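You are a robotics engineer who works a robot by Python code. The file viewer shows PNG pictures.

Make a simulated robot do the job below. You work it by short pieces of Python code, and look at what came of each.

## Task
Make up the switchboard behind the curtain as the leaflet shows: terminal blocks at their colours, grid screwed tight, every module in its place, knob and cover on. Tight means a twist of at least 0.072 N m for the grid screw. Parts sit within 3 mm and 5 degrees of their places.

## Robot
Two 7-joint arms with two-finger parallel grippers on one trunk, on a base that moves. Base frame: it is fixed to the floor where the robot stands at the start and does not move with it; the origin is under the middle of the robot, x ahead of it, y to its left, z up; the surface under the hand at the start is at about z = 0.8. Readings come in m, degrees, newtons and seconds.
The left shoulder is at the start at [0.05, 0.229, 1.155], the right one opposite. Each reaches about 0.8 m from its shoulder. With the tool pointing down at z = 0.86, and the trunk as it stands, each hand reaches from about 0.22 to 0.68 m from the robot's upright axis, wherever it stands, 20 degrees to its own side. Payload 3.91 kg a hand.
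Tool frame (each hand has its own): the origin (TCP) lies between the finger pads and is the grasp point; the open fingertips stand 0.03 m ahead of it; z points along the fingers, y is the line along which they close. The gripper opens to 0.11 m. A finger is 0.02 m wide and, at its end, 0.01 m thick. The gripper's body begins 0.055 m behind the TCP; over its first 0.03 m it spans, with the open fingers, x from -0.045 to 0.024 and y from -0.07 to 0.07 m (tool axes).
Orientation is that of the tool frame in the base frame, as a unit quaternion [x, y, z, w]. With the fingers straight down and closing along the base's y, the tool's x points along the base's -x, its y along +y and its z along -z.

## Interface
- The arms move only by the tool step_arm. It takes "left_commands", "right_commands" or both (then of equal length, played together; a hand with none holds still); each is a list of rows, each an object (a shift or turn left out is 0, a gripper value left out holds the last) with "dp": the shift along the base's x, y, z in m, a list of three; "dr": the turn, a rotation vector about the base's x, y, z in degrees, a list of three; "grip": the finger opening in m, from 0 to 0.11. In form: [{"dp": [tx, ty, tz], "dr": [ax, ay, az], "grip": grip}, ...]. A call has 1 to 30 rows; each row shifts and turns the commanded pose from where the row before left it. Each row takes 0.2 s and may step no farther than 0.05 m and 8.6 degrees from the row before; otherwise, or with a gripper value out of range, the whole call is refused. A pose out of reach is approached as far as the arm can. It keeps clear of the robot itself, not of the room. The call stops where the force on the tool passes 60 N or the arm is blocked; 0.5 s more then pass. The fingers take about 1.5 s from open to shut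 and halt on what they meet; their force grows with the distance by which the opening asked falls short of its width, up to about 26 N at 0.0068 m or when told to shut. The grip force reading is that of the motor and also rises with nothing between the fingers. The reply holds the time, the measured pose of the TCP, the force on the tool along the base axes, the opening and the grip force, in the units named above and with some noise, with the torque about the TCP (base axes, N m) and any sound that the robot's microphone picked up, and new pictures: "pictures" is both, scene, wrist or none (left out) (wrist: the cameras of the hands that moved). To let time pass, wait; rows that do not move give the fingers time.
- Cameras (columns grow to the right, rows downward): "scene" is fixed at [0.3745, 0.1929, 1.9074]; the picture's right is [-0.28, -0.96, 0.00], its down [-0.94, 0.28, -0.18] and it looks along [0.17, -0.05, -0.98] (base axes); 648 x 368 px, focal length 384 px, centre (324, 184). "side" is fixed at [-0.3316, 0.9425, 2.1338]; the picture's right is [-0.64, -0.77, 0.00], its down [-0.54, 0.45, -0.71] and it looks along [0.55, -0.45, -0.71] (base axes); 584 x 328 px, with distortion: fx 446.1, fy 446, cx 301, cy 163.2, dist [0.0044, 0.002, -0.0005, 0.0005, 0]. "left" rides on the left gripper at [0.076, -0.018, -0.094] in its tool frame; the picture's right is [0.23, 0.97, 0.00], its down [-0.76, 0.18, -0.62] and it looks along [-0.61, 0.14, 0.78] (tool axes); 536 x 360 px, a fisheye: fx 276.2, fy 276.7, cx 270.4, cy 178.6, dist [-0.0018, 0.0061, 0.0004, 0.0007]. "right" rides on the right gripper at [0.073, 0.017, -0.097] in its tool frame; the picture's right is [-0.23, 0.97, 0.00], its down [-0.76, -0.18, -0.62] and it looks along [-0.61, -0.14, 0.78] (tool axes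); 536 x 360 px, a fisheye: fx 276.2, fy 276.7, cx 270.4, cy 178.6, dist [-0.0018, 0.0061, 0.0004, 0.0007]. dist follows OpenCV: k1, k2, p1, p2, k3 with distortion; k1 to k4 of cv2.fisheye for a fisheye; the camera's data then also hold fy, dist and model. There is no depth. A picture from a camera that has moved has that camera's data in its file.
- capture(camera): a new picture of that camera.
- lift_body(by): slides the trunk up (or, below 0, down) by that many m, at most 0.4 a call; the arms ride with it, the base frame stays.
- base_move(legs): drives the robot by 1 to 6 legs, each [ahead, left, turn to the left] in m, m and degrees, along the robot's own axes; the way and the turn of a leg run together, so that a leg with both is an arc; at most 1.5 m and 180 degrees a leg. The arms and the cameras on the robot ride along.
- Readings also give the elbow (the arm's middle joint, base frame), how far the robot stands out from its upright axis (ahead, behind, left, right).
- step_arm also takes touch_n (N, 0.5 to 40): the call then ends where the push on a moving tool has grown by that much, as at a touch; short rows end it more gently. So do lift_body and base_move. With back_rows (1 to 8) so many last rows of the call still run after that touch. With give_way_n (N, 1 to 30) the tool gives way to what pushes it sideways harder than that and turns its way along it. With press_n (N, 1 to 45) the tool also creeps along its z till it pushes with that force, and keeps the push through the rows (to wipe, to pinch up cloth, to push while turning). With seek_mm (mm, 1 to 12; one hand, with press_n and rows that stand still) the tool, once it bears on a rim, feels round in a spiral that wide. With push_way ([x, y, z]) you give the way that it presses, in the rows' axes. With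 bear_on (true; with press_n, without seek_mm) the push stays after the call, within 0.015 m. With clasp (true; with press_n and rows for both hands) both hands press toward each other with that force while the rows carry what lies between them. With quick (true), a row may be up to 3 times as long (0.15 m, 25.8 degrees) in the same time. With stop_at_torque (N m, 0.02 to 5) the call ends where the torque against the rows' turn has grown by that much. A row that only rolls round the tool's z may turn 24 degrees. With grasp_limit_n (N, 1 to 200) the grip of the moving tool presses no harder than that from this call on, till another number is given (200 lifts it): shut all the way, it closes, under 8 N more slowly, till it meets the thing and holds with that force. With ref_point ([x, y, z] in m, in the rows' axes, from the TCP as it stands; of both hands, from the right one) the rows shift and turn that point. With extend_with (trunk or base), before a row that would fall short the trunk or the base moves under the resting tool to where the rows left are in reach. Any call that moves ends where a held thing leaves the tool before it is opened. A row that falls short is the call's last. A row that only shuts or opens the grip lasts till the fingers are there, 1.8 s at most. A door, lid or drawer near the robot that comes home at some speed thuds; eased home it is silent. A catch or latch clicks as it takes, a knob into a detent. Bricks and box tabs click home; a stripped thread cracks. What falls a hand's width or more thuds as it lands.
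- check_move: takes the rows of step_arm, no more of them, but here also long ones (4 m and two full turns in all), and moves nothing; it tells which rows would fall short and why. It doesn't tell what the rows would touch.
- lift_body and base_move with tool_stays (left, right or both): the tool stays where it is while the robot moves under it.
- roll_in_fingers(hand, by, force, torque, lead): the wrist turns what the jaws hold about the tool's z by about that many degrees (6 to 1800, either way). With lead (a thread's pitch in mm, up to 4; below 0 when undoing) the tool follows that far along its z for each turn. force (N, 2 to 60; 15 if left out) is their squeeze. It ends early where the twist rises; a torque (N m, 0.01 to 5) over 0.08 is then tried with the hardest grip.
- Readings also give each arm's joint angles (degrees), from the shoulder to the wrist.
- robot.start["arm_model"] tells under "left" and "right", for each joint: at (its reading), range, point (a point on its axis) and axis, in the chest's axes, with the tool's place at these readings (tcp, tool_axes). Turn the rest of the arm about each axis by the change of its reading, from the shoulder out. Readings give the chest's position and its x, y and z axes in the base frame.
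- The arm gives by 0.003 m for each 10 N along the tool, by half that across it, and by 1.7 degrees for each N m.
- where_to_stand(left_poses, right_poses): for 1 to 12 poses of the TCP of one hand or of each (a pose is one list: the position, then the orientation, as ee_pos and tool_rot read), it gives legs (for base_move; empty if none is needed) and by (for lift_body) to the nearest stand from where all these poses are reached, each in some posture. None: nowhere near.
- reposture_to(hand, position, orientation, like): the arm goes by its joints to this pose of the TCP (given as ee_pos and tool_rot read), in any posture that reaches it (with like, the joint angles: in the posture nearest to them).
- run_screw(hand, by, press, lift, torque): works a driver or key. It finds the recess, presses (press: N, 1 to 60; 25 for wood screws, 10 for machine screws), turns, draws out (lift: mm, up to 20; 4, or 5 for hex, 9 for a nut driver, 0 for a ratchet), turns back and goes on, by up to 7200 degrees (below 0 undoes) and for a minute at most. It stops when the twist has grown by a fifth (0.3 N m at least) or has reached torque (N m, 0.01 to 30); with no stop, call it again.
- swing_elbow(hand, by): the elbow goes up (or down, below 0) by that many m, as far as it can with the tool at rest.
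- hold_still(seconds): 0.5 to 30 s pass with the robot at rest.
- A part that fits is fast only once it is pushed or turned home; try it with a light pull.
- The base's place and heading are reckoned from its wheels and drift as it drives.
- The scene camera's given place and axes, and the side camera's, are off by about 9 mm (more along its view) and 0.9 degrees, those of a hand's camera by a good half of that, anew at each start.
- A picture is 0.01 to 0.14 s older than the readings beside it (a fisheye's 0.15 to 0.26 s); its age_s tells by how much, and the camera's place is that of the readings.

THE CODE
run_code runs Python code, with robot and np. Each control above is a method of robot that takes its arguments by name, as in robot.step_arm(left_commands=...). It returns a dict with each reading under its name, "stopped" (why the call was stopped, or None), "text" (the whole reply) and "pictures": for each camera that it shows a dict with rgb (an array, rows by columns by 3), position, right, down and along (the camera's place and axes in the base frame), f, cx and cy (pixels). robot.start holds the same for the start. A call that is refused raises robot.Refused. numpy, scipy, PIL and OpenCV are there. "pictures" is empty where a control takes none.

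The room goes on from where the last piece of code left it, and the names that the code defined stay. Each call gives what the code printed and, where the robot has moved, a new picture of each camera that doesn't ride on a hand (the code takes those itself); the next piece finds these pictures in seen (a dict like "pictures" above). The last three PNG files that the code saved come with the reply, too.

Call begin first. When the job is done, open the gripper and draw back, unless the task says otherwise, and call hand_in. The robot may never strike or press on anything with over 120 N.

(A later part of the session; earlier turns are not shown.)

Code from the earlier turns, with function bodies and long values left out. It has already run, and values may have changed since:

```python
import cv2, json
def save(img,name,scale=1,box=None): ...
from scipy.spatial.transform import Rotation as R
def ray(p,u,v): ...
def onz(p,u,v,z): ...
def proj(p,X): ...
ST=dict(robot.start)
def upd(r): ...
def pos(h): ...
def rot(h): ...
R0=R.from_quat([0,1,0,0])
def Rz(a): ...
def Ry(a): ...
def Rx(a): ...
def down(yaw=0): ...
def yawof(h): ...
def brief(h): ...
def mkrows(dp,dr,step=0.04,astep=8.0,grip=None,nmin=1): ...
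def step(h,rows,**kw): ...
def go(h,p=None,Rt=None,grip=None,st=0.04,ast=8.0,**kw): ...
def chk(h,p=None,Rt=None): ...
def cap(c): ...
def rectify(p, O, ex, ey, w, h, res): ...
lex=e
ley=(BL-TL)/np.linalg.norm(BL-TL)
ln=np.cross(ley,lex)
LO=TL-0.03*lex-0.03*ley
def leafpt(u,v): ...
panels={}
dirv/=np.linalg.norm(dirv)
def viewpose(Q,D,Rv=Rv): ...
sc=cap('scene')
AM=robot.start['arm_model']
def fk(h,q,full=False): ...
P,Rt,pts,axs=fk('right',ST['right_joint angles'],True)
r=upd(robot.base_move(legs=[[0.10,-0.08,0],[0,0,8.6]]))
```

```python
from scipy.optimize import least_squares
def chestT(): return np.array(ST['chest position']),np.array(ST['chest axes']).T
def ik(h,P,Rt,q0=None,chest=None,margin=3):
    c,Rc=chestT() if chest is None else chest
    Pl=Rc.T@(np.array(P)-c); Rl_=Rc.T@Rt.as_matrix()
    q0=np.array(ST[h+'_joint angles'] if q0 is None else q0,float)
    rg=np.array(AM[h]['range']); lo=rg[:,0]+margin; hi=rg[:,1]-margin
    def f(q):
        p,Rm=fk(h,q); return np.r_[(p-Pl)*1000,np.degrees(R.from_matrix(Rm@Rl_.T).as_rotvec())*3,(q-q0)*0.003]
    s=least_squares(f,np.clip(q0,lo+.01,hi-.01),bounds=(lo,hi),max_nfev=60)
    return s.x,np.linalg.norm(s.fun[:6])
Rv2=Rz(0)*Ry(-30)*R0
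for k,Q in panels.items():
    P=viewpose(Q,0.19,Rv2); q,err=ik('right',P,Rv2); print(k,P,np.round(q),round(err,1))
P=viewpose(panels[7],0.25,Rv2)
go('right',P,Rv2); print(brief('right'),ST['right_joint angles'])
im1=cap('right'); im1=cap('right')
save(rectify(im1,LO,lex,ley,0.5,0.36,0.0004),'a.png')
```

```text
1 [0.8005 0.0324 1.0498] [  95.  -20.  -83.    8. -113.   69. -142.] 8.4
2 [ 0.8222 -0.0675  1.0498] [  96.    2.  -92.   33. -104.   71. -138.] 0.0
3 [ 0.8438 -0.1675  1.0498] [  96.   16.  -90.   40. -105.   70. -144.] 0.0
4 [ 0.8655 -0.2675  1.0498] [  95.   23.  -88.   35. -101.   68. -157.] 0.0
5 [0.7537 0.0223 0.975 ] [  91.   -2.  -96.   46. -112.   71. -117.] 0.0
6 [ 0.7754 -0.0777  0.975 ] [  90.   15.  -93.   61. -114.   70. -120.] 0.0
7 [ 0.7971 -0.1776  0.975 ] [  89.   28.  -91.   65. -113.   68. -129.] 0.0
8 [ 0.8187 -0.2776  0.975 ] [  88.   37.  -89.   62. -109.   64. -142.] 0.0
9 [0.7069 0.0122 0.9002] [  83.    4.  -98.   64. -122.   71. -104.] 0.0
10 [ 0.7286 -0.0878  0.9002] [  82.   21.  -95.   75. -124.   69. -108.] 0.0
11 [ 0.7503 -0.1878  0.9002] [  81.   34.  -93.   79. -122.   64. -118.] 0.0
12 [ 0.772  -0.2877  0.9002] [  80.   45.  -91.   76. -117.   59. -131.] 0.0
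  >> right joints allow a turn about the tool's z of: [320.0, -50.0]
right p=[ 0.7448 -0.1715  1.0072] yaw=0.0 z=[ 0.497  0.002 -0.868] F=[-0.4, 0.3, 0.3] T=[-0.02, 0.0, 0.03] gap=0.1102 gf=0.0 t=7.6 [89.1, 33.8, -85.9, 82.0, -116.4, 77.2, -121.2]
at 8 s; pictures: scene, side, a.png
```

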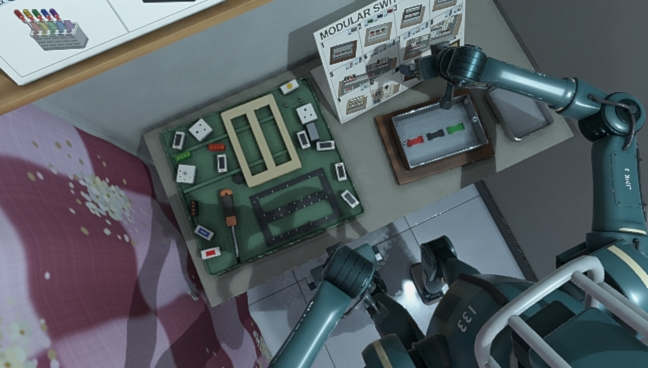

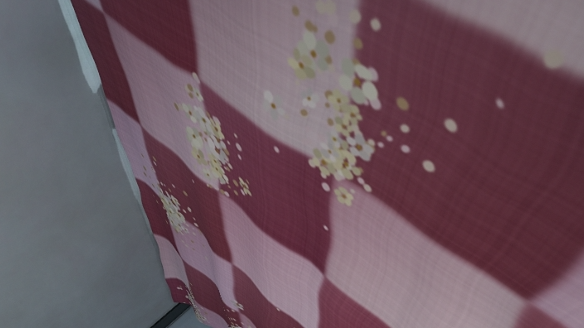

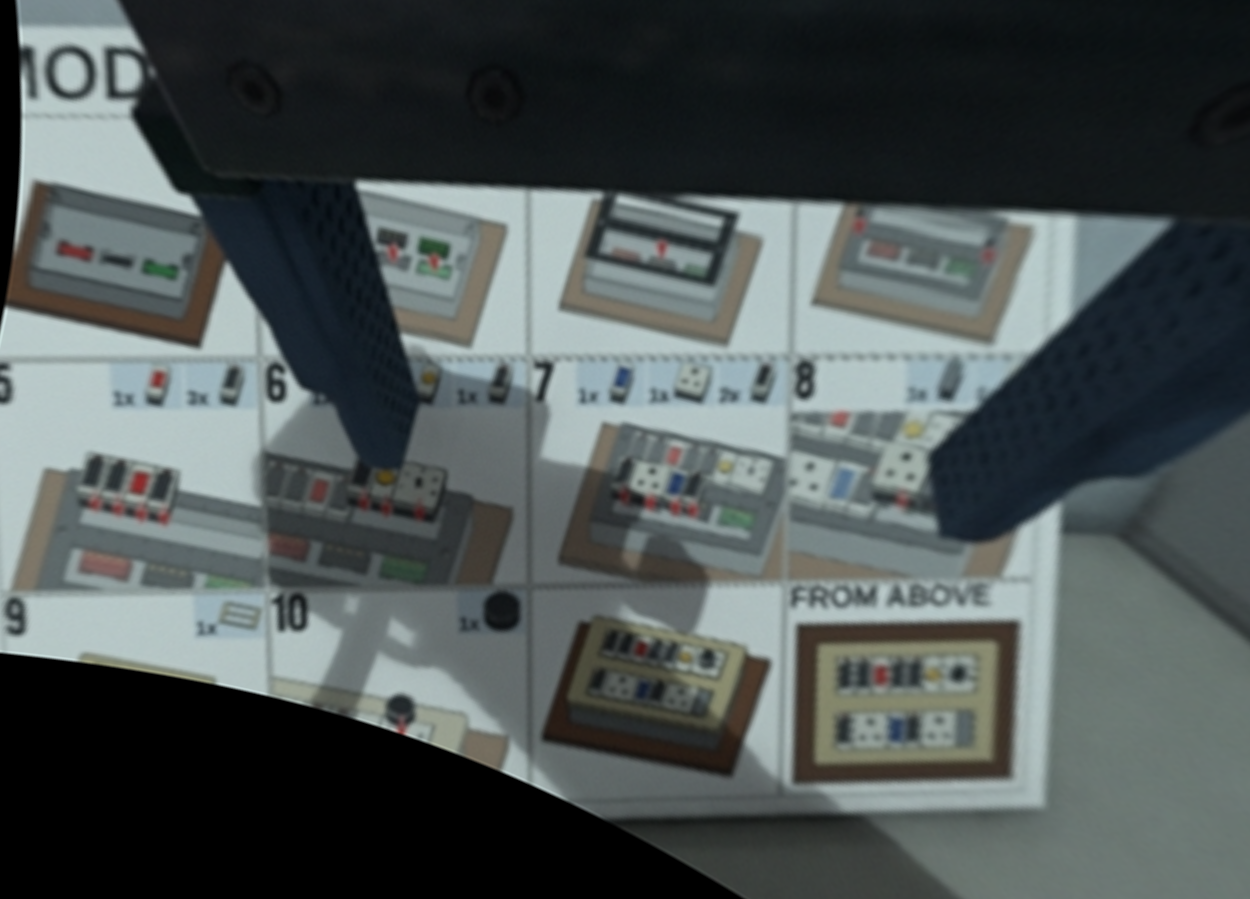

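```python
def capavg(c,n=4):
    ims=[cap(c) for i in range(n+1)][1:]
    p=dict(ims[-1]); p['rgb']=np.mean([i['rgb'] for i in ims],0).round().astype(np.uint8)
    for k in('position','right','down','along'): p[k]=np.mean([i[k] for i in ims],0)
    return p
def sharpen(img,s=2.0,a=1.2,gamma=1.0):
    f=img.astype(np.float32); b=cv2.GaussianBlur(f,(0,0),s); f=np.clip(f+a*(f-b),0,255)
    f=255*(f/255)**gamma
    return f.astype(np.uint8)
def panelimg(p,k,res=0.00014):
    r_,c_=divmod(k-1,4); O=leafpt(137+c_*262-160,240+r_*228-150)
    return sharpen(rectify(p,O,lex,ley,0.128,0.12,res),6,1.2,0.8)
LV={}
for k,nm in((12,'a.png'),(8,'b.png'),(4,'c.png')):
    go('right',viewpose(panels[k],0.175,Rv2),Rv2,st=0.02); robot.hold_still(seconds=0.5)
    LV[k]=capavg('right'); save(panelimg(LV[k],k),nm); print(brief('right'))
```

```text
>> right joints allow a turn about the tool's z of: [330.0, -40.0]
right p=[ 0.7834 -0.2896  0.893 ] yaw=0.1 z=[ 0.504  0.002 -0.864] F=[0.1, -0.5, 0.2] T=[-0.02, 0.01, 0.0] gap=0.1102 gf=0.0 t=9.9
  >> right joints allow a turn about the tool's z of: [330.0, -20.0]
right p=[ 0.8312 -0.2782  0.9669] yaw=-0.3 z=[ 0.502 -0.002 -0.865] F=[0.3, 0.6, -0.7] T=[-0.01, 0.0, -0.01] gap=0.1102 gf=0.0 t=11.7
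  >> right joints allow a turn about the tool's z of: [340.0, 0.0]
right p=[ 0.8773 -0.2694  1.041 ] yaw=0.3 z=[ 0.495 -0.    -0.869] F=[0.4, -0.4, 0.3] T=[-0.01, -0.04, 0.06] gap=0.1102 gf=0.1 t=13.7
at 14 s; pictures: scene, side, a.png, b.png, c.png
```

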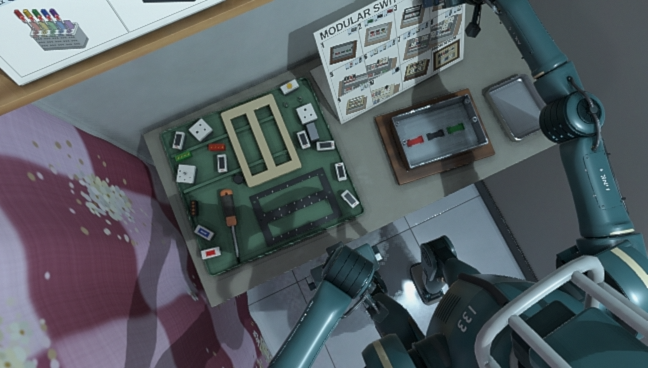

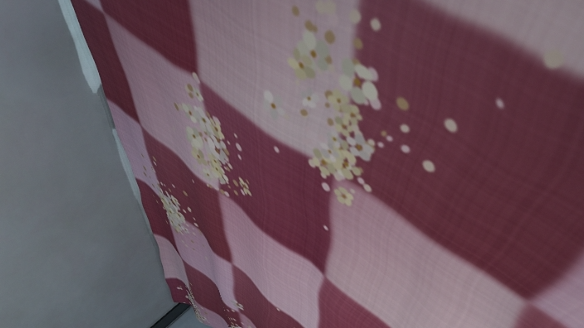

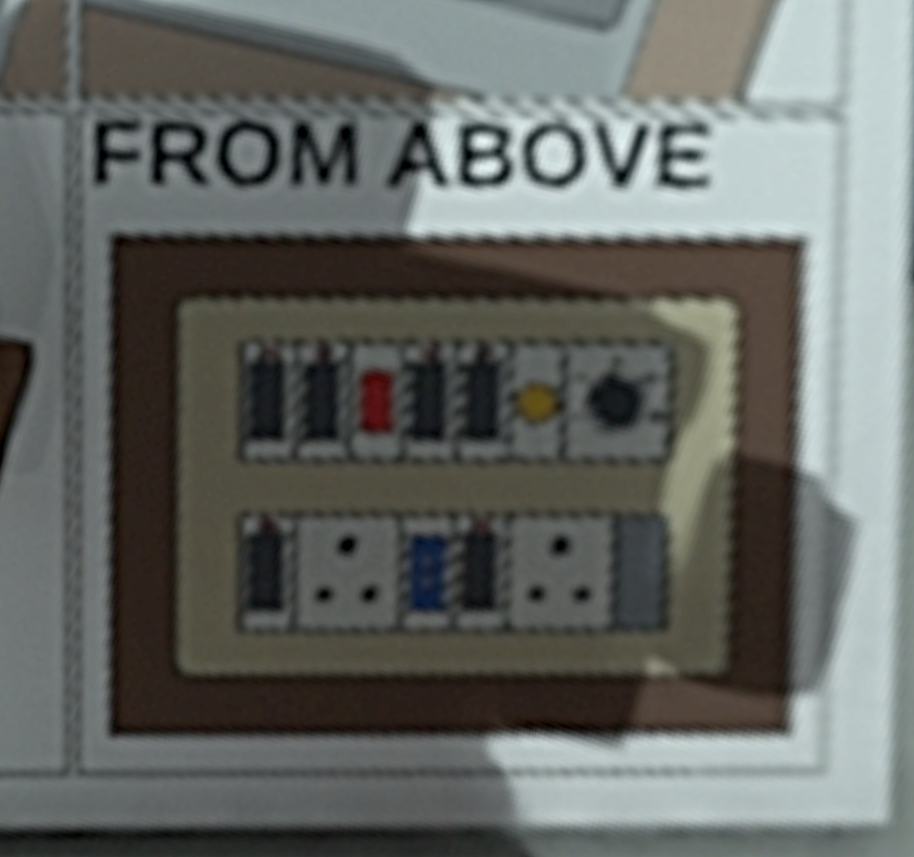

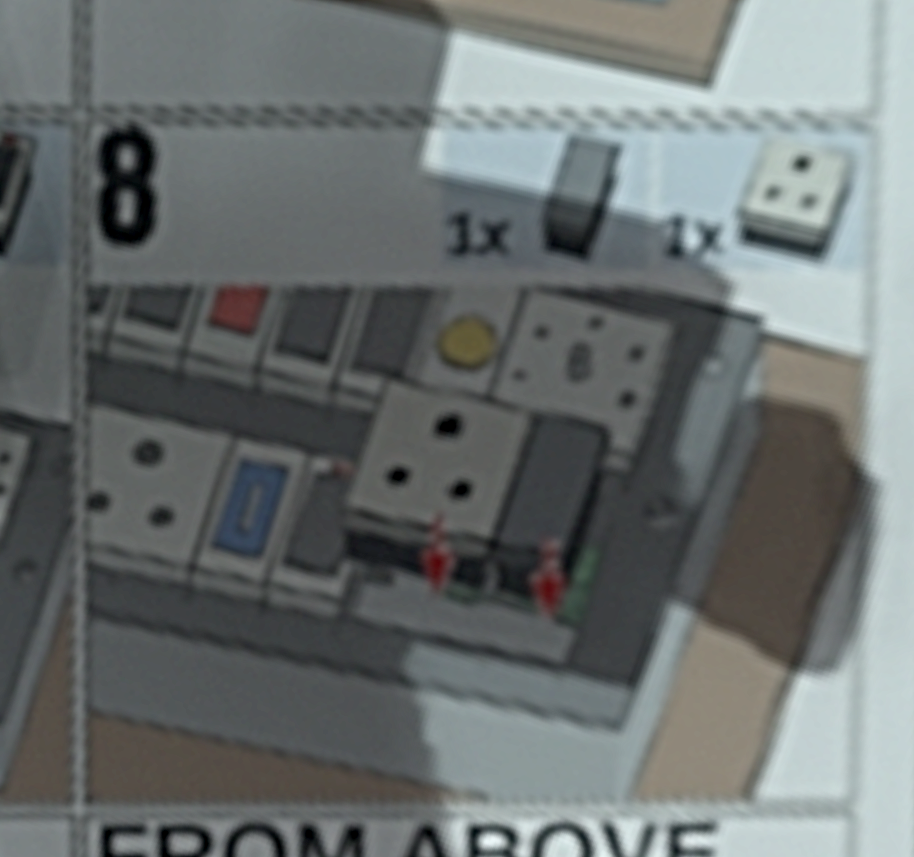

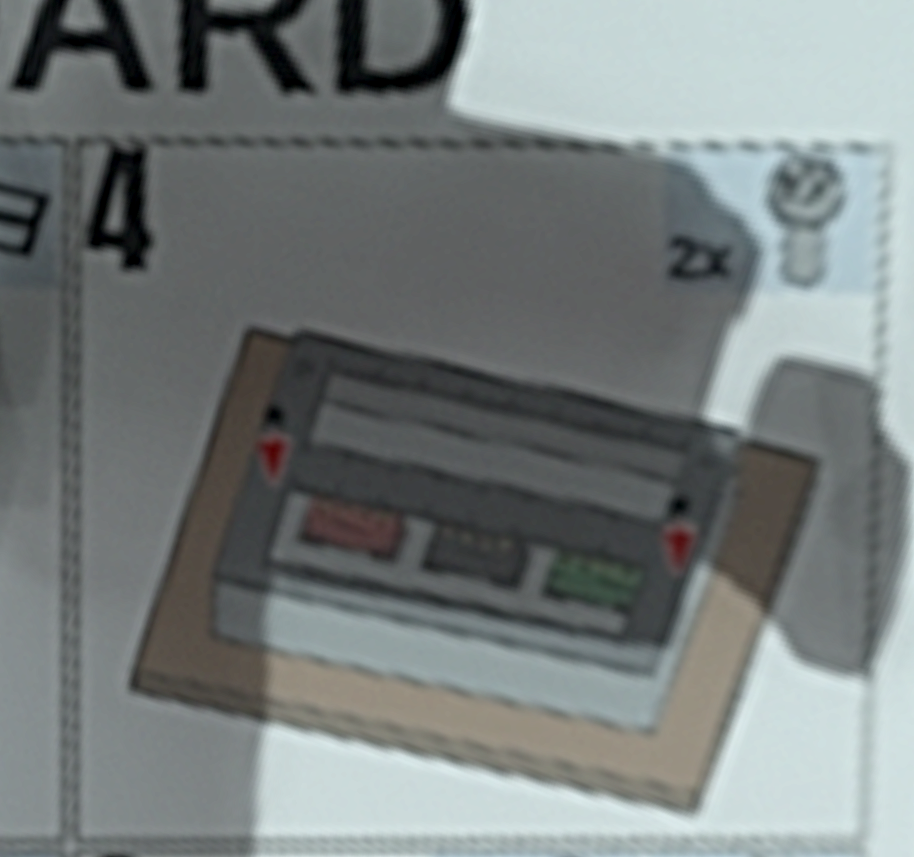

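```python
for k,nm in((3,'a.png'),(2,'b.png'),(6,'c.png')):
    go('right',viewpose(panels[k],0.18,Rv2),Rv2,st=0.02); robot.hold_still(seconds=0.5)
    LV[k]=capavg('right'); save(panelimg(LV[k],k,0.00016),nm); print(brief('right'))
```

```text
>> right joints allow a turn about the tool's z of: [320.0, -20.0]
right p=[ 0.8519 -0.1687  1.0457] yaw=0.0 z=[ 0.5    0.002 -0.866] F=[0.4, 0.7, 0.3] T=[-0.03, 0.0, 0.02] gap=0.1102 gf=0.0 t=15.7
  >> right joints allow a turn about the tool's z of: [320.0, -30.0]
right p=[ 0.8334 -0.0677  1.045 ] yaw=0.1 z=[ 0.5    0.002 -0.866] F=[0.9, 0.7, -0.4] T=[0.01, 0.01, 0.01] gap=0.1102 gf=0.1 t=17.8
  >> right joints allow a turn about the tool's z of: [310.0, -50.0]
right p=[ 0.7835 -0.0818  0.9687] yaw=-0.5 z=[ 0.506 -0.004 -0.863] F=[0.3, 0.4, -0.1] T=[0.03, -0.02, -0.02] gap=0.1102 gf=0.1 t=19.6
at 20 s; pictures: scene, side, a.png, b.png, c.png
```

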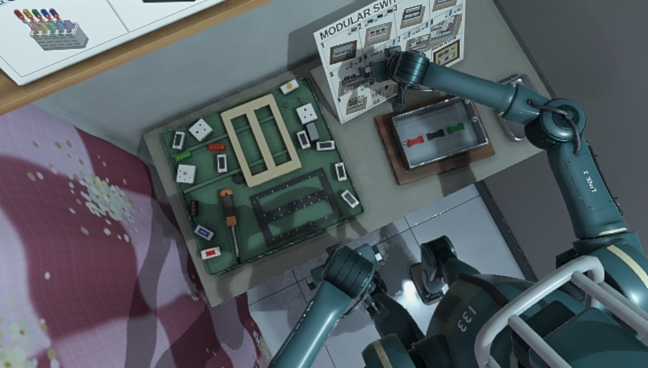

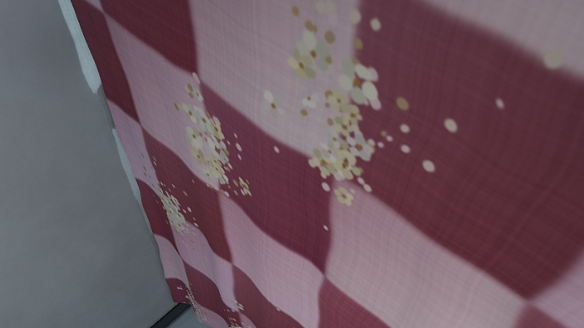

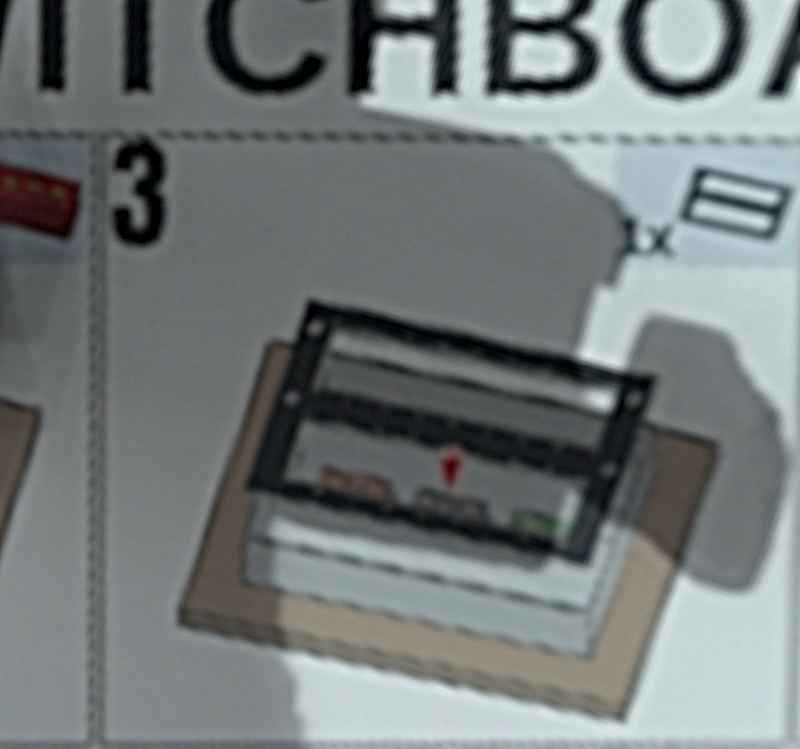

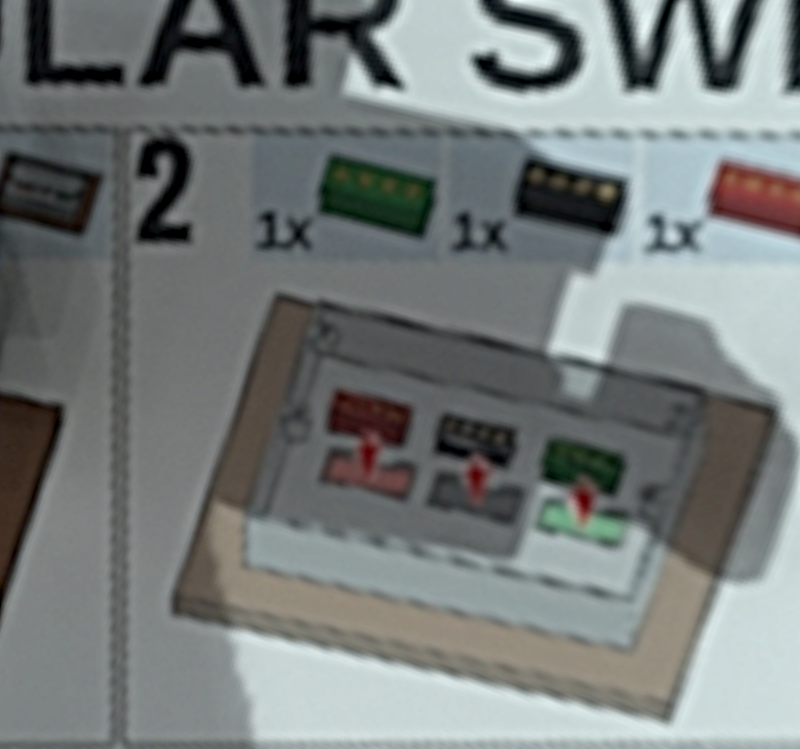

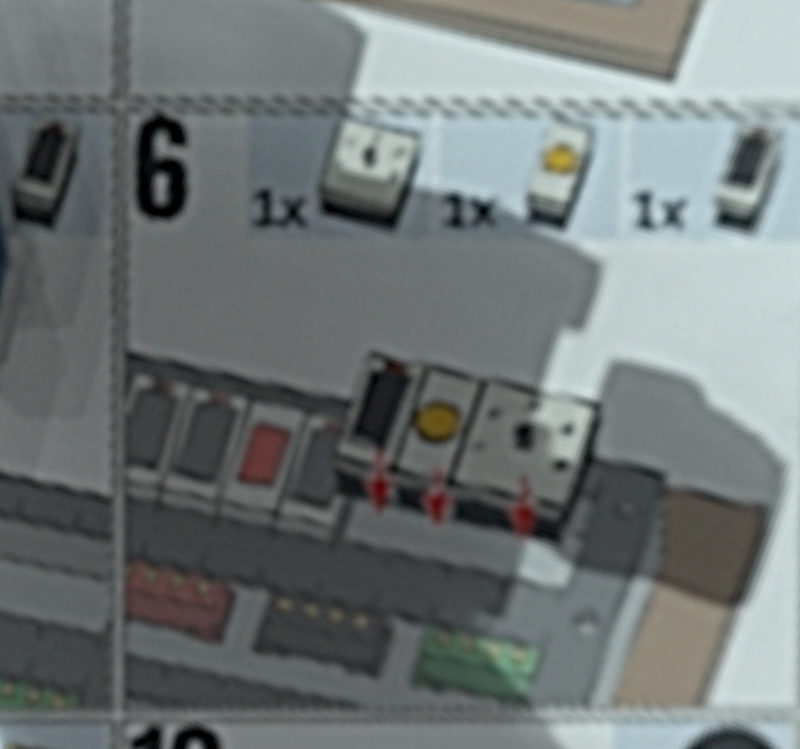

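```python
out=[]
for k in(5,9,10,11,7):
    go('right',viewpose(panels[k],0.18,Rv2),Rv2,st=0.02); robot.hold_still(seconds=0.5)
    LV[k]=capavg('right'); out.append(panelimg(LV[k],k,0.00017)); print(brief('right'))
save(np.hstack([out[0],out[4]]),'a.png'); save(np.hstack([out[1],out[2]]),'b.png'); save(out[3],'c.png')
```

```text
>> right joints allow a turn about the tool's z of: [300.0, -50.0]
right p=[0.7617 0.0255 0.9721] yaw=0.0 z=[ 0.499 -0.005 -0.867] F=[0.2, 0.4, 0.1] T=[-0.03, 0.05, -0.03] gap=0.1102 gf=0.0 t=21.8
  >> right joints allow a turn about the tool's z of: [300.0, -70.0]
right p=[0.7159 0.0084 0.8942] yaw=0.1 z=[ 0.499  0.004 -0.867] F=[0.6, 0.9, 0.2] T=[-0.02, 0.0, 0.01] gap=0.1102 gf=0.0 t=23.6
  >> right joints allow a turn about the tool's z of: [310.0, -70.0]
right p=[ 0.7367 -0.0896  0.8946] yaw=0.0 z=[ 0.502 -0.005 -0.865] F=[-0.6, 0.3, -0.8] T=[-0.02, -0.03, -0.02] gap=0.1102 gf=0.0 t=25.6
  >> right joints allow a turn about the tool's z of: [320.0, -60.0]
right p=[ 0.7595 -0.1876  0.8946] yaw=0.1 z=[ 0.5    0.002 -0.866] F=[0.7, 0.0, -0.3] T=[-0.01, -0.02, 0.05] gap=0.1102 gf=0.2 t=27.6
  >> right joints allow a turn about the tool's z of: [320.0, -40.0]
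right p=[ 0.8062 -0.1795  0.9712] yaw=0.1 z=[ 0.499  0.002 -0.867] F=[-0.6, 0.0, 0.2] T=[-0.02, 0.02, 0.03] gap=0.1102 gf=0.1 t=29.6
at 30 s; pictures: scene, side, a.png, b.png, c.png
```

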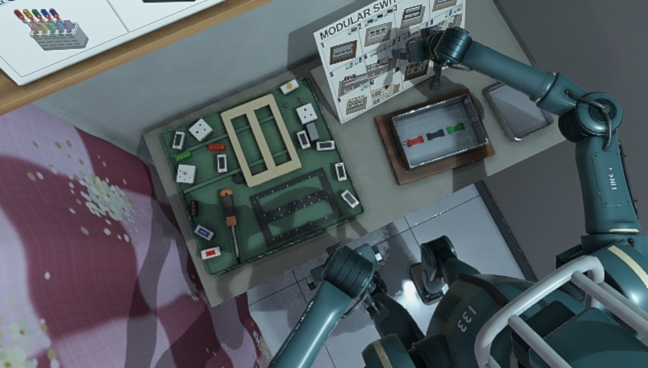

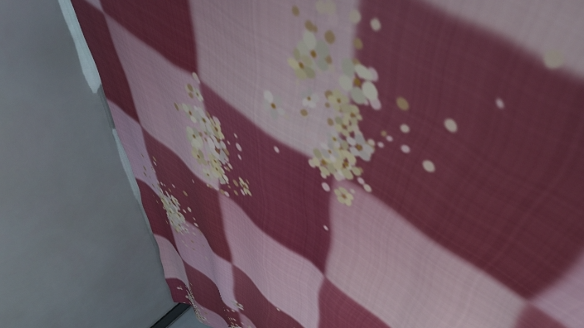

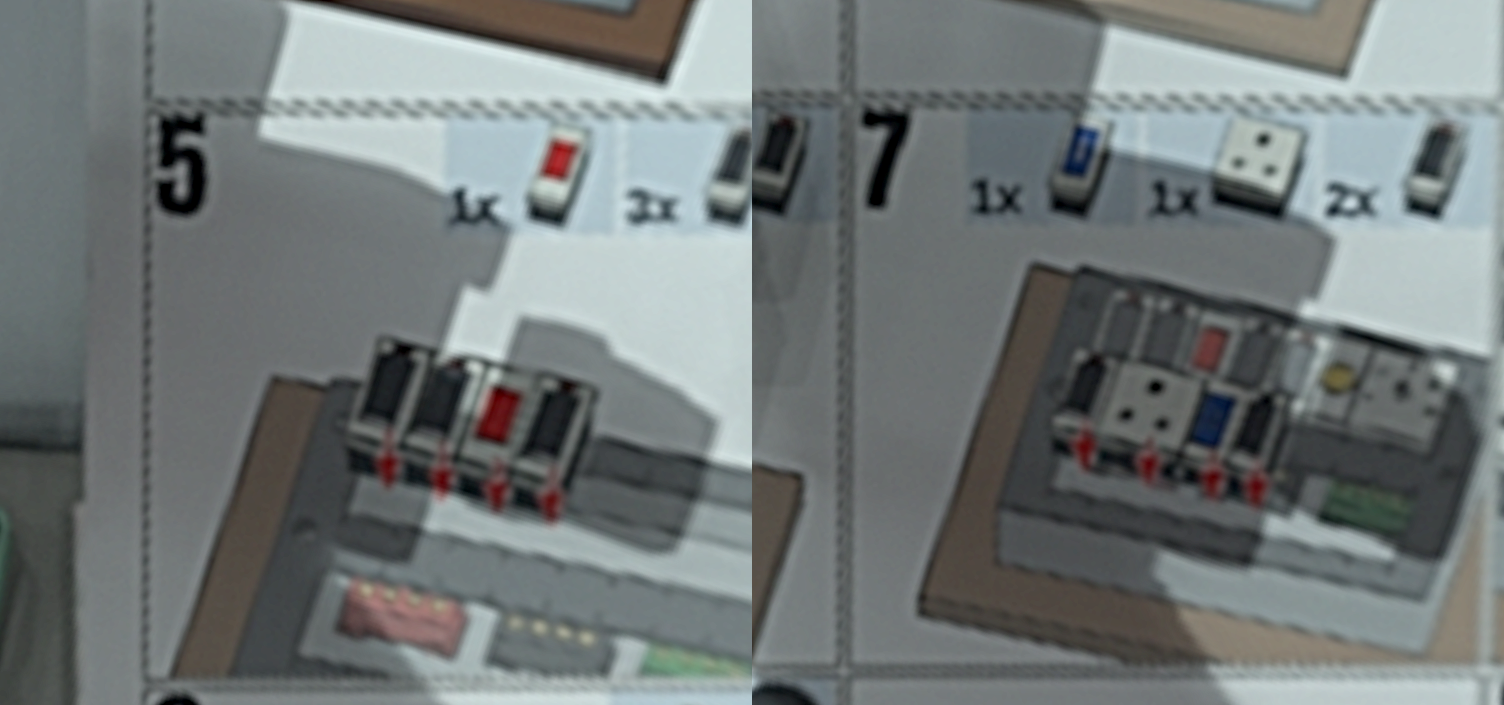

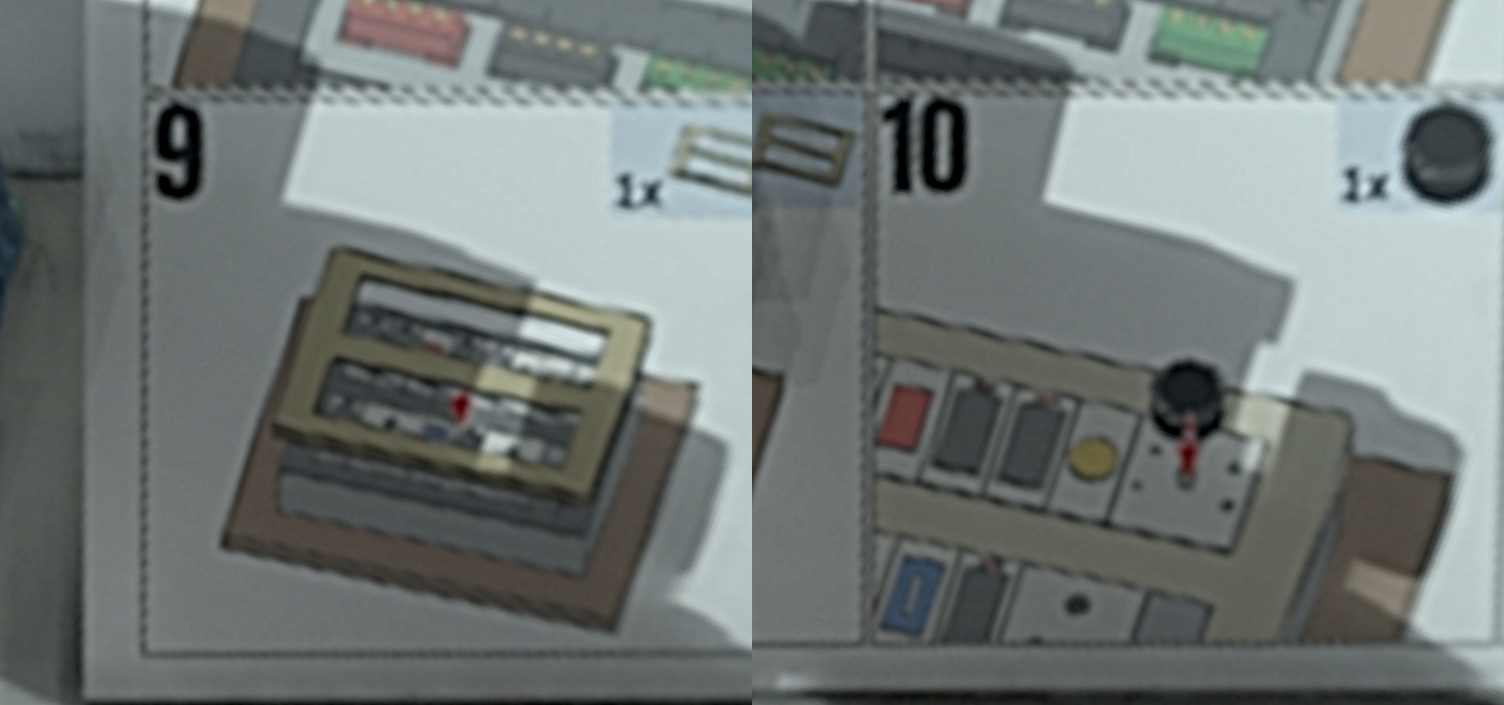

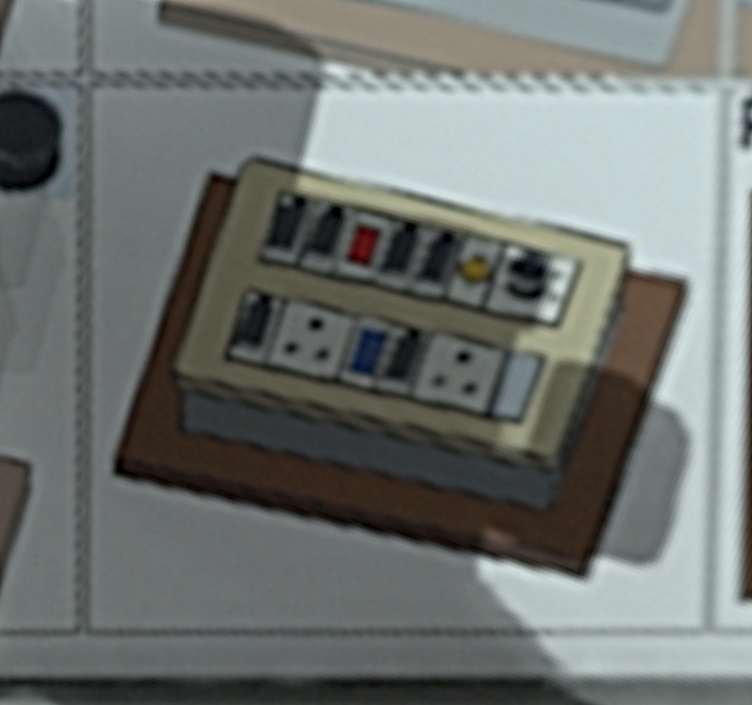

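```python
for i in range(4):
    p_=cap('right'); print(p_['position'],p_['along'],p_['age_s'])
for i in range(4):
    r=upd(robot.hold_still(seconds=0.5)); print(r['right_ee_pos'],r['right_tool_rot'],r['right_contact_force'])
print(robot.capture(camera='right')['taken'])
Qc=(panels[6]+panels[7])/2+np.array([0.008,0,0.015])
axv=Rv2.apply(dirv)
plan=[]
q=None
for phi in (0,40,80,120,160,200,240):
    Rr=R.from_rotvec(axv*np.radians(phi))*Rv2
    P=viewpose(Qc,0.25,Rr); q,err=ik('right',P,Rr,q); print(phi,P,Rr.apply([0,0,1]),np.round(q),round(err,1)); plan.append((P,Rr))
```

```text
[ 0.6948 -0.1625  1.0179] [ 0.9173 -0.1413 -0.3724] 0.243
[ 0.6948 -0.1625  1.0179] [ 0.9173 -0.1413 -0.3724] 0.243
[ 0.6948 -0.1625  1.0179] [ 0.9173 -0.1413 -0.3724] 0.243
[ 0.6948 -0.1625  1.0179] [ 0.9173 -0.1413 -0.3724] 0.243
[0.8058, -0.18, 0.9711] [0.0, 0.966, -0.001, 0.26] [0.5, 0.4, -0.4]
[0.8056, -0.1797, 0.9714] [-0.001, 0.966, -0.001, 0.259] [-0.1, 0.4, -0.5]
[0.8056, -0.1796, 0.9714] [-0.001, 0.966, -0.001, 0.259] [-0.6, -0.7, -0.2]
[0.8056, -0.1796, 0.9714] [-0.001, 0.966, -0.001, 0.259] [0.4, -0.3, -0.1]

0 [ 0.7427 -0.1207  1.0199] [ 0.5    0.    -0.866] [  95.   26.  -93.   78. -112.   76. -116.] 0.0
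40 [ 0.7391 -0.1296  1.0157] [ 0.6203  0.295  -0.7268] [  85.   39.  -83.   91. -122.   59.  -82.] 0.0
80 [ 0.7338 -0.1329  1.0074] [ 0.7967  0.4055 -0.4482] [  63.   43.  -66.  102. -151.   48.  -40.] 0.0
120 [ 0.7293 -0.1291  0.9988] [ 0.9465  0.2798 -0.1608] [  20.  -20.   10.  103. -161.   43.  -95.] 20.4
160 [ 0.7277 -0.12    0.9939] [ 0.9997 -0.0233  0.0011] [  15.  -20.    5.   95. -161.   11.  -64.] 45.3
200 [ 0.7297 -0.1099  0.9951] [ 0.9314 -0.3619 -0.0383] [  24.  -20.  -15.   85.  -80.  -52. -111.] 0.0
240 [ 0.7345 -0.1034  1.0018] [ 0.7736 -0.5776 -0.2606] [ 39. -20. -20.  71. -71. -81. -76.] 0.0
at 32 s; pictures: scene, side
```

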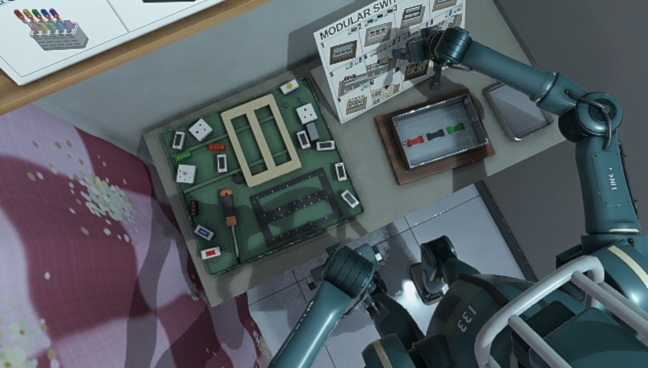

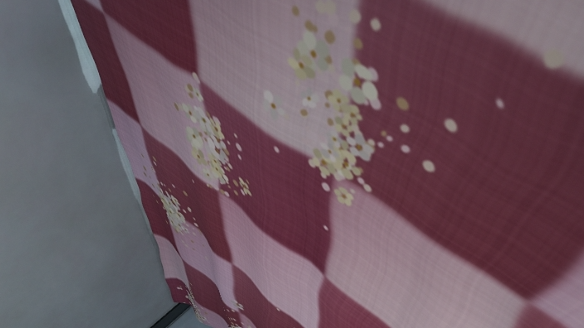

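```python
a=cap('right')['rgb'].astype(float); b=cap('right')['rgb'].astype(float); print('noise diff',np.std(a-b))
import io,contextlib
def quiet(f,*a,**k):
    s=io.StringIO()
    with contextlib.redirect_stdout(s): r=f(*a,**k)
    for l in s.getvalue().split('\n'):
        if l.strip() and 'allow a turn' not in l: print(l)
    return r
_step=step
def step(h,rows,**kw): return quiet(_step,h,rows,**kw)
def settle(t=0.5): return upd(robot.hold_still(seconds=t))
Rb=Rz(5)*Ry(-45)*R0
CV=[]
go('right',[0.75,-0.17,1.01],Rb)
for roll in range(0,300,40):
    Rr=Rb*Rz(roll)
    go('right',[0.75,-0.17,1.01],Rr); settle(1.0); CV.append(capavg('right',2)); print(roll,pos('right'),ST['right_joint angles'])
go('right',None,Rb*Rz(140)); go('right',None,Rb*Rz(20))
save(np.vstack([np.hstack([c['rgb'] for c in CV[i:i+2]]) for i in(0,2,4,6)]),'a.png')
```

```text
noise diff 2.7154669660994015
0 [ 0.7508 -0.1688  1.0096] [92.8, 38.7, -96.1, 92.0, -128.6, 63.7, -112.0]
40 [ 0.749  -0.1685  1.009 ] [86.8, 38.7, -87.8, 92.3, -132.6, 67.8, -74.9]
80 [ 0.7515 -0.1707  1.0112] [80.7, 38.3, -78.9, 91.9, -135.6, 71.4, -38.9]
120 [ 0.7496 -0.1705  1.0102] [74.1, 36.9, -69.9, 92.3, -139.8, 75.0, -2.6]
160 [ 0.7508 -0.1702  1.0095] [67.6, 34.4, -60.4, 92.3, -144.6, 78.6, 32.5]
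200 [ 0.7504 -0.1704  1.0096] [61.2, 30.7, -50.2, 92.4, -149.7, 82.3, 66.7]
240 [ 0.7491 -0.1687  1.0117] [58.1, 27.9, -44.7, 92.2, -152.5, 84.3, 102.9]
280 [ 0.7507 -0.171   1.01  ] [56.1, 26.4, -41.4, 92.2, -154.8, 85.4, 140.9]
at 59 s; pictures: scene, side, a.png
```

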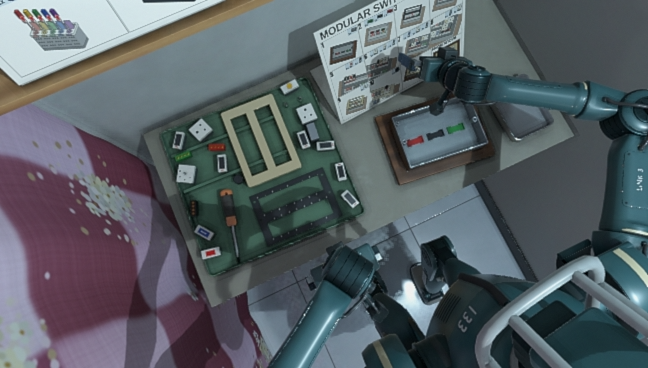

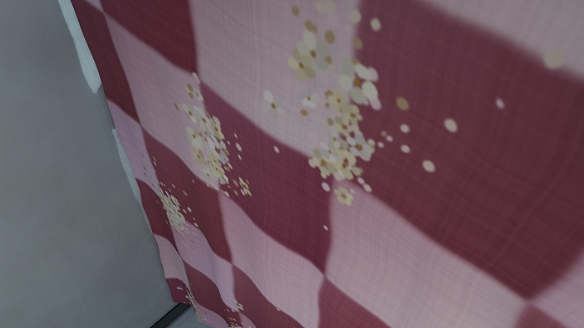

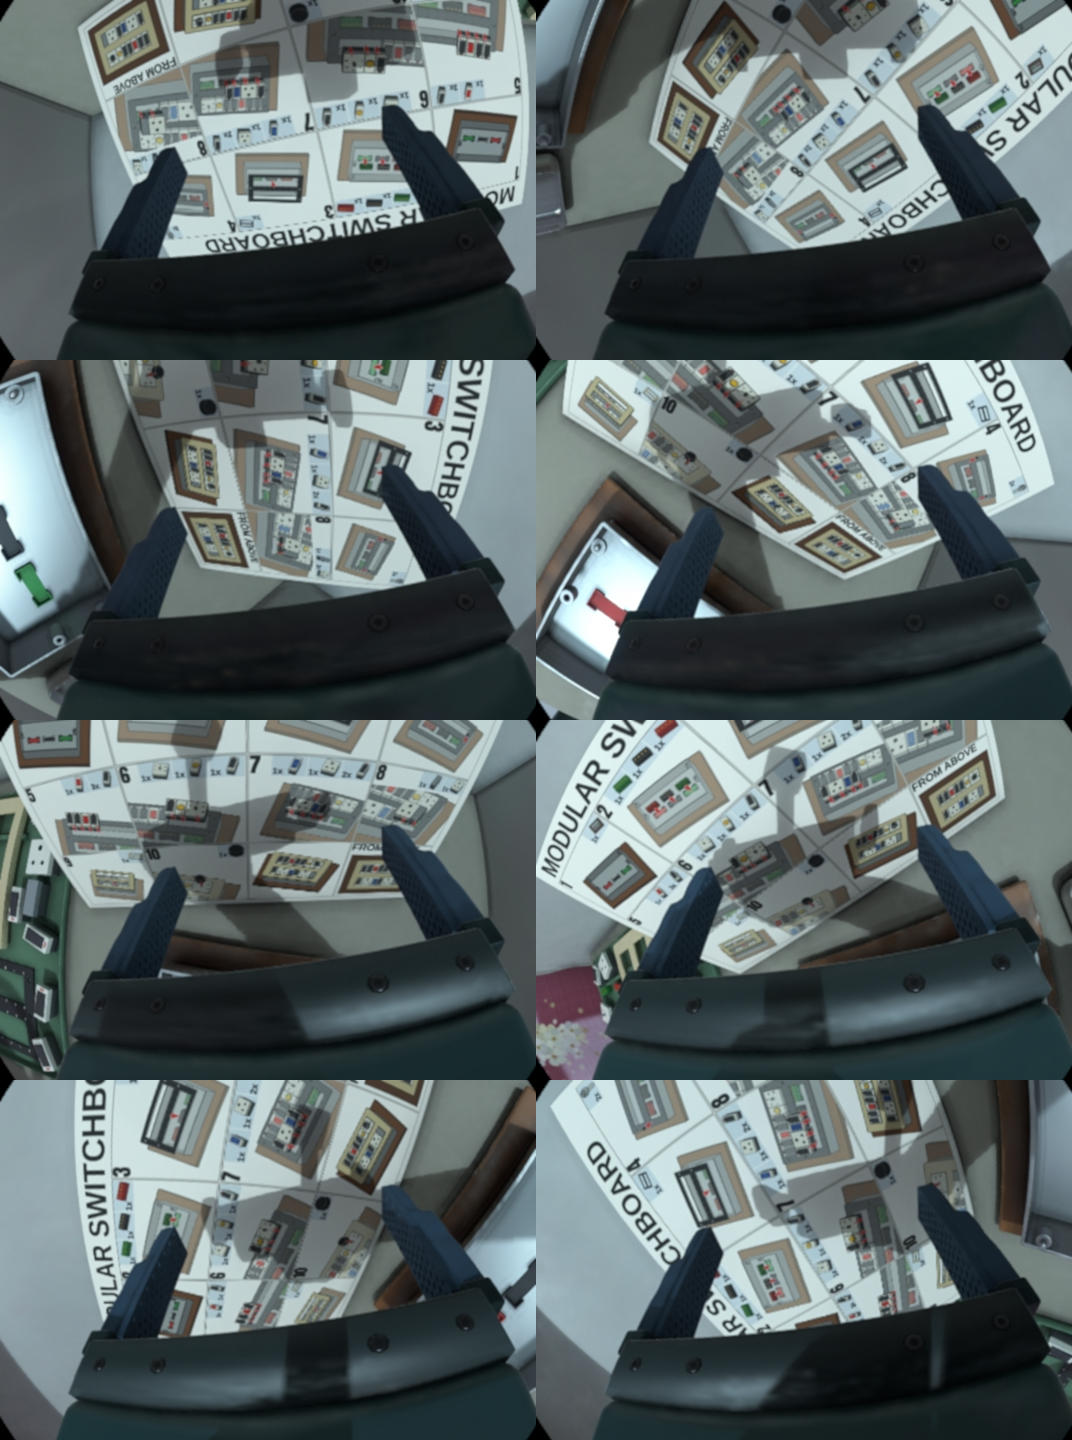

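```python
def rays_cam(p,uv):
    uv=np.atleast_2d(uv).astype(float)
    x=(uv[:,0]-p['cx'])/p['f']; y=(uv[:,1]-p['cy'])/p['fy']; td=np.hypot(x,y)+1e-12; th=td.copy(); k=p['dist']
    for i in range(8): th=td/(1+k[0]*th**2+k[1]*th**4+k[2]*th**6+k[3]*th**8)
    s=np.sin(th)/td
    return np.stack([x*s,y*s,np.cos(th)],1)
def camR(p):
    M=np.stack([p['right'],p['down'],p['along']],1); U,S,Vt=np.linalg.svd(M); return U@Vt
def corr(p,c):
    M=camR(p); q=dict(p); M2=M@R.from_rotvec(c[3:6]).as_matrix()
    q['position']=p['position']+M@c[:3]; q['right'],q['down'],q['along']=M2[:,0],M2[:,1],M2[:,2]; return q
maskR=np.full((360,536),255,np.uint8)
cv2.fillPoly(maskR,[np.array([(0,360),(0,300),(70,255),(120,185),(165,140),(185,143),(193,175),(165,250),(300,235),(420,212),(376,140),(376,98),(405,98),(445,135),(510,200),(536,260),(536,360)])],0)
maskR[:4]=0;maskR[:,:25]=0;maskR[:,-25:]=0
def hp(img):
    g=np.log(cv2.cvtColor(img,cv2.COLOR_RGB2GRAY).astype(np.float32)+8)
    return cv2.GaussianBlur(g,(0,0),1.0)-cv2.GaussianBlur(g,(0,0),5)
def rectm(p,mask,O,ex,ey,w,h,res):
    a=rectify(p,O,ex,ey,w,h,res); q=dict(p); q['rgb']=mask; m=rectify(q,O,ex,ey,w,h,res)
    return a,(m>250).astype(np.uint8)
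views=CV+list(LV.values())+[im1]
def planeframe(pl):
    Rp=R.from_rotvec(pl[0]*lex+pl[1]*ley).as_matrix(); C=LO+0.21*lex+0.17*ley+pl[2]*ln
    return C-Rp@(0.21*lex+0.17*ley),Rp@lex,Rp@ley
def matchall(views,mask,c,O,ex,ey,w,h,res,srch,inner,half=14,thr=0.8):
    Rm=[]
    for v in views:
        a,m=rectm(corr(v,c),mask,O,ex,ey,w,h,res); m*=inner; Rm.append((hp(a),cv2.erode(m,np.ones((2*half+3,2*half+3)))))
    M=[]
    for i in range(len(views)):
        pts=cv2.goodFeaturesToTrack(Rm[i][0],60,0.08,18,mask=Rm[i][1],blockSize=9)
        if pts is None: continue
        for j in range(i+1,len(views)):
            for (u,v) in pts[:,0].astype(int):
                if not Rm[j][1][v,u] or min(u,v)<half+srch or u+half+srch>=inner.shape[1] or v+half+srch>=inner.shape[0]: continue
                T=Rm[i][0][v-half:v+half+1,u-half:u+half+1]; S=Rm[j][0][v-half-srch:v+half+srch+1,u-half-srch:u+half+srch+1]
                cc=cv2.matchTemplate(S,T,cv2.TM_CCOEFF_NORMED); _,mx,_,(a,b)=cv2.minMaxLoc(cc)
                if mx<thr or min(a,b)==0 or max(a,b)==2*srch: continue
                da=0.5*(cc[b,a-1]-cc[b,a+1])/(cc[b,a-1]-2*mx+cc[b,a+1]); db=0.5*(cc[b-1,a]-cc[b+1,a])/(cc[b-1,a]-2*mx+cc[b+1,a])
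                X1=O+(u+.5)*res*ex+(v+.5)*res*ey; X2=X1+(a+da-srch)*res*ex+(b+db-srch)*res*ey
                M.append((i,j,*proj(corr(views[i],c),X1),*proj(corr(views[j],c),X2)))
    return np.array(M)
def solvecal(views,M,c,pl,planeframe):
    I=M[:,0].astype(int);J=M[:,1].astype(int); d1=rays_cam(views[0],M[:,2:4]); d2=rays_cam(views[0],M[:,4:6])
    Rs=np.array([camR(v) for v in views]); Ps=np.array([v['position'] for v in views])
    def f(x):
        O,ex,ey=planeframe(x[6:9]); n=np.cross(ex,ey); Rc=R.from_rotvec(x[3:6]).as_matrix(); out=[]
        for idx,d in((I,d1),(J,d2)):
            C=Ps[idx]+Rs[idx]@x[:3]; D=np.einsum('nij,nj->ni',Rs[idx],d@Rc.T); t=((O-C)@n)/(D@n); out.append(C+t[:,None]*D)
        e_=out[0]-out[1]; return np.r_[e_@ex,e_@ey]*1000
    s=least_squares(f,np.r_[c,pl],loss='soft_l1',f_scale=0.3,x_scale=0.01)
    return s.x[:6],s.x[6:],s.fun
cR=np.zeros(6); pl=np.zeros(3); res=0.0006
inner=np.zeros((int(0.36/res),int(0.5/res)),np.uint8); inner[35:535,10:690]=1
for it,srch in enumerate((25,8,4)):
    O,ex,ey=planeframe(pl); M=matchall(views,maskR,cR,O,ex,ey,0.5,0.36,res,srch,inner)
    cR,pl,fr=solvecal(views,M,cR,pl,planeframe); print(len(M),cR[:3]*1000,np.degrees(cR[3:]),pl,np.median(np.abs(fr)),np.percentile(np.abs(fr),90))
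```

```text
2742 [-1.7004 -0.7553  3.6406] [-0.0776 -0.5992 -0.5937] [ 0.0443 -0.0101  0.017 ] 0.7115776533900589 2.9216301145737025
2675 [-2.0441 -0.5535  3.0702] [-0.1192 -0.5223 -0.6005] [ 0.0452 -0.0103  0.0176] 0.6116824011735251 1.6058641049405622
2501 [-2.0874 -0.3797  2.7329] [-0.1257 -0.5125 -0.5888] [ 0.0454 -0.0106  0.0179] 0.5743639914176706 1.4519809406656912
at 59 s; pictures: none, as the robot has not moved
```

```python
def solve_perview(views,M,c,pl,planeframe,sp=0.0005,sr=0.002):
    I=M[:,0].astype(int);J=M[:,1].astype(int); d1=rays_cam(views[0],M[:,2:4]); d2=rays_cam(views[0],M[:,4:6])
    Rs=np.array([camR(v) for v in views]); Ps=np.array([v['position'] for v in views]); n_=len(views)
    def f(x):
        O,ex,ey=planeframe(x[6:9]); n=np.cross(ex,ey); Rc=R.from_rotvec(x[3:6]).as_matrix(); out=[]
        pv=x[9:].reshape(n_,6); R2=R.from_rotvec(pv[:,3:]).as_matrix()@Rs; P2=Ps+pv[:,:3]
        for idx,d in((I,d1),(J,d2)):
            C=P2[idx]+R2[idx]@x[:3]; D=np.einsum('nij,nj->ni',R2[idx],d@Rc.T); t=((O-C)@n)/(D@n); out.append(C+t[:,None]*D)
        e_=out[0]-out[1]; return np.r_[e_@ex*1000,e_@ey*1000,(pv[:,:3]/sp).ravel()*0.25,(pv[:,3:]/sr).ravel()*0.25]
    s=least_squares(f,np.r_[c,pl,np.zeros(6*n_)],loss='soft_l1',f_scale=0.5,x_scale=0.01,max_nfev=25)
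    return s.x[:6],s.x[6:9],s.x[9:].reshape(n_,6),s.fun[:2*len(M)]
c2,pl2,pv,fr=solve_perview(views,M,cR,pl,planeframe)
print(c2[:3]*1000,np.degrees(c2[3:]),pl2,np.median(np.abs(fr)),np.percentile(np.abs(fr),90))
print(np.round(np.c_[pv[:,:3]*1000,np.degrees(pv[:,3:])],2))
```

```text
[-2.4758  0.5143  0.8722] [-0.2406 -0.4184 -0.6426] [ 0.047  -0.0093  0.0202] 0.07942709388329114 0.24475478612644472
[[ 1.07  0.23 -0.11 -0.06 -0.02 -0.06]
 [-0.27 -0.28  0.93 -0.01 -0.13 -0.06]
 [-0.19  0.66 -0.59  0.   -0.12 -0.1 ]
 [ 0.38 -0.48 -1.29 -0.01 -0.07  0.01]
 [ 1.08  0.41  0.19  0.02  0.01  0.07]
 [-0.02  0.06 -0.45  0.03  0.03 -0.05]
 [ 0.22 -0.34 -0.38  0.01  0.02  0.08]
 [-0.04  0.37 -0.95 -0.01 -0.19  0.03]
 [-0.3  -0.59  0.89  0.15 -0.15 -0.06]
 [-0.3   0.76 -0.09  0.06 -0.   -0.03]
 [-0.23  0.27 -0.19  0.02 -0.    0.04]
 [-0.82  1.01  1.08  0.01  0.03  0.03]
 [-0.83  0.16  0.04 -0.05  0.08 -0.01]
 [-0.33 -0.17 -0.3   0.    0.03 -0.06]
 [ 0.28 -0.48 -0.09  0.06  0.01 -0.02]
 [ 1.23 -0.02  0.61 -0.01  0.02 -0.15]
 [ 0.22 -0.09  0.15  0.02 -0.03  0.04]
 [-0.42 -1.36 -0.37  0.03  0.04  0.02]
 [-0.51  0.96 -0.01 -0.05  0.02  0.06]
 [ 0.5  -2.81  2.05 -0.15  0.72  0.27]]
at 59 s; pictures: none, as the robot has not moved
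```

```python
views=views[:-1]; M=M[M[:,1]<len(views)]
cR,pl,pv,fr=solve_perview(views,M,c2,pl2,planeframe,0.0006,0.0015)
print(cR[:3]*1000,np.degrees(cR[3:]),pl,np.median(np.abs(fr)),np.std(pv[:,:3])*1000,np.degrees(np.std(pv[:,3:])))
CAL={'right':cR,'left':np.zeros(6)}
def look(h,n=3,t=0.8):
    settle(t); p=capavg(h,n); q=corr(p,CAL[h]); q['raw']=p; q['hand']=h; q['tcp']=pos(h); q['rot']=rot(h); q['gap']=ST[h+'_finger_gap']; return q
go('right',[0.66,-0.22,1.02],down(-10))
BV=[]
for P,yw in(([0.67,-0.21,0.96],10),([0.62,-0.25,0.96],-80),([0.57,-0.23,0.96],-170)):
    go('right',P,down(yw)); BV.append(look('right')); print(brief('right'),ST['right_joint angles'])
for v,n in zip(BV,'abc'): save(v['rgb'],n+'.png',2.2)
```

```text
[-2.4322  0.0108  1.5567] [-0.25   -0.4154 -0.6432] [ 0.0468 -0.0094  0.0195] 0.07748700126451481 0.5963813211347005 0.05551324547679274
right p=[ 0.6707 -0.2094  0.9594] yaw=9.9 z=[-0.004 -0.002 -1.   ] F=[-0.3, -0.7, -1.1] T=[0.0, 0.0, -0.02] gap=0.1102 gf=0.0 t=62.9 [93.8, 36.5, -97.4, 78.1, -85.9, 85.9, -139.9]
right p=[ 0.6194 -0.2512  0.9599] yaw=-79.9 z=[-0.002 -0.012 -1.   ] F=[-0.7, -0.5, -0.3] T=[0.01, -0.04, 0.02] gap=0.1102 gf=0.1 t=66.4 [96.9, 48.3, -100.8, 94.9, -86.3, 84.4, -45.4]
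right p=[ 0.571  -0.2286  0.9585] yaw=-170.0 z=[ 0.006  0.003 -1.   ] F=[0.8, 0.0, 0.9] T=[0.01, 0.01, -0.01] gap=0.1102 gf=0.0 t=69.9 [99.6, 50.0, -103.2, 106.9, -86.1, 82.4, 54.8]
at 70 s; pictures: scene, side, a.png, b.png, c.png
```

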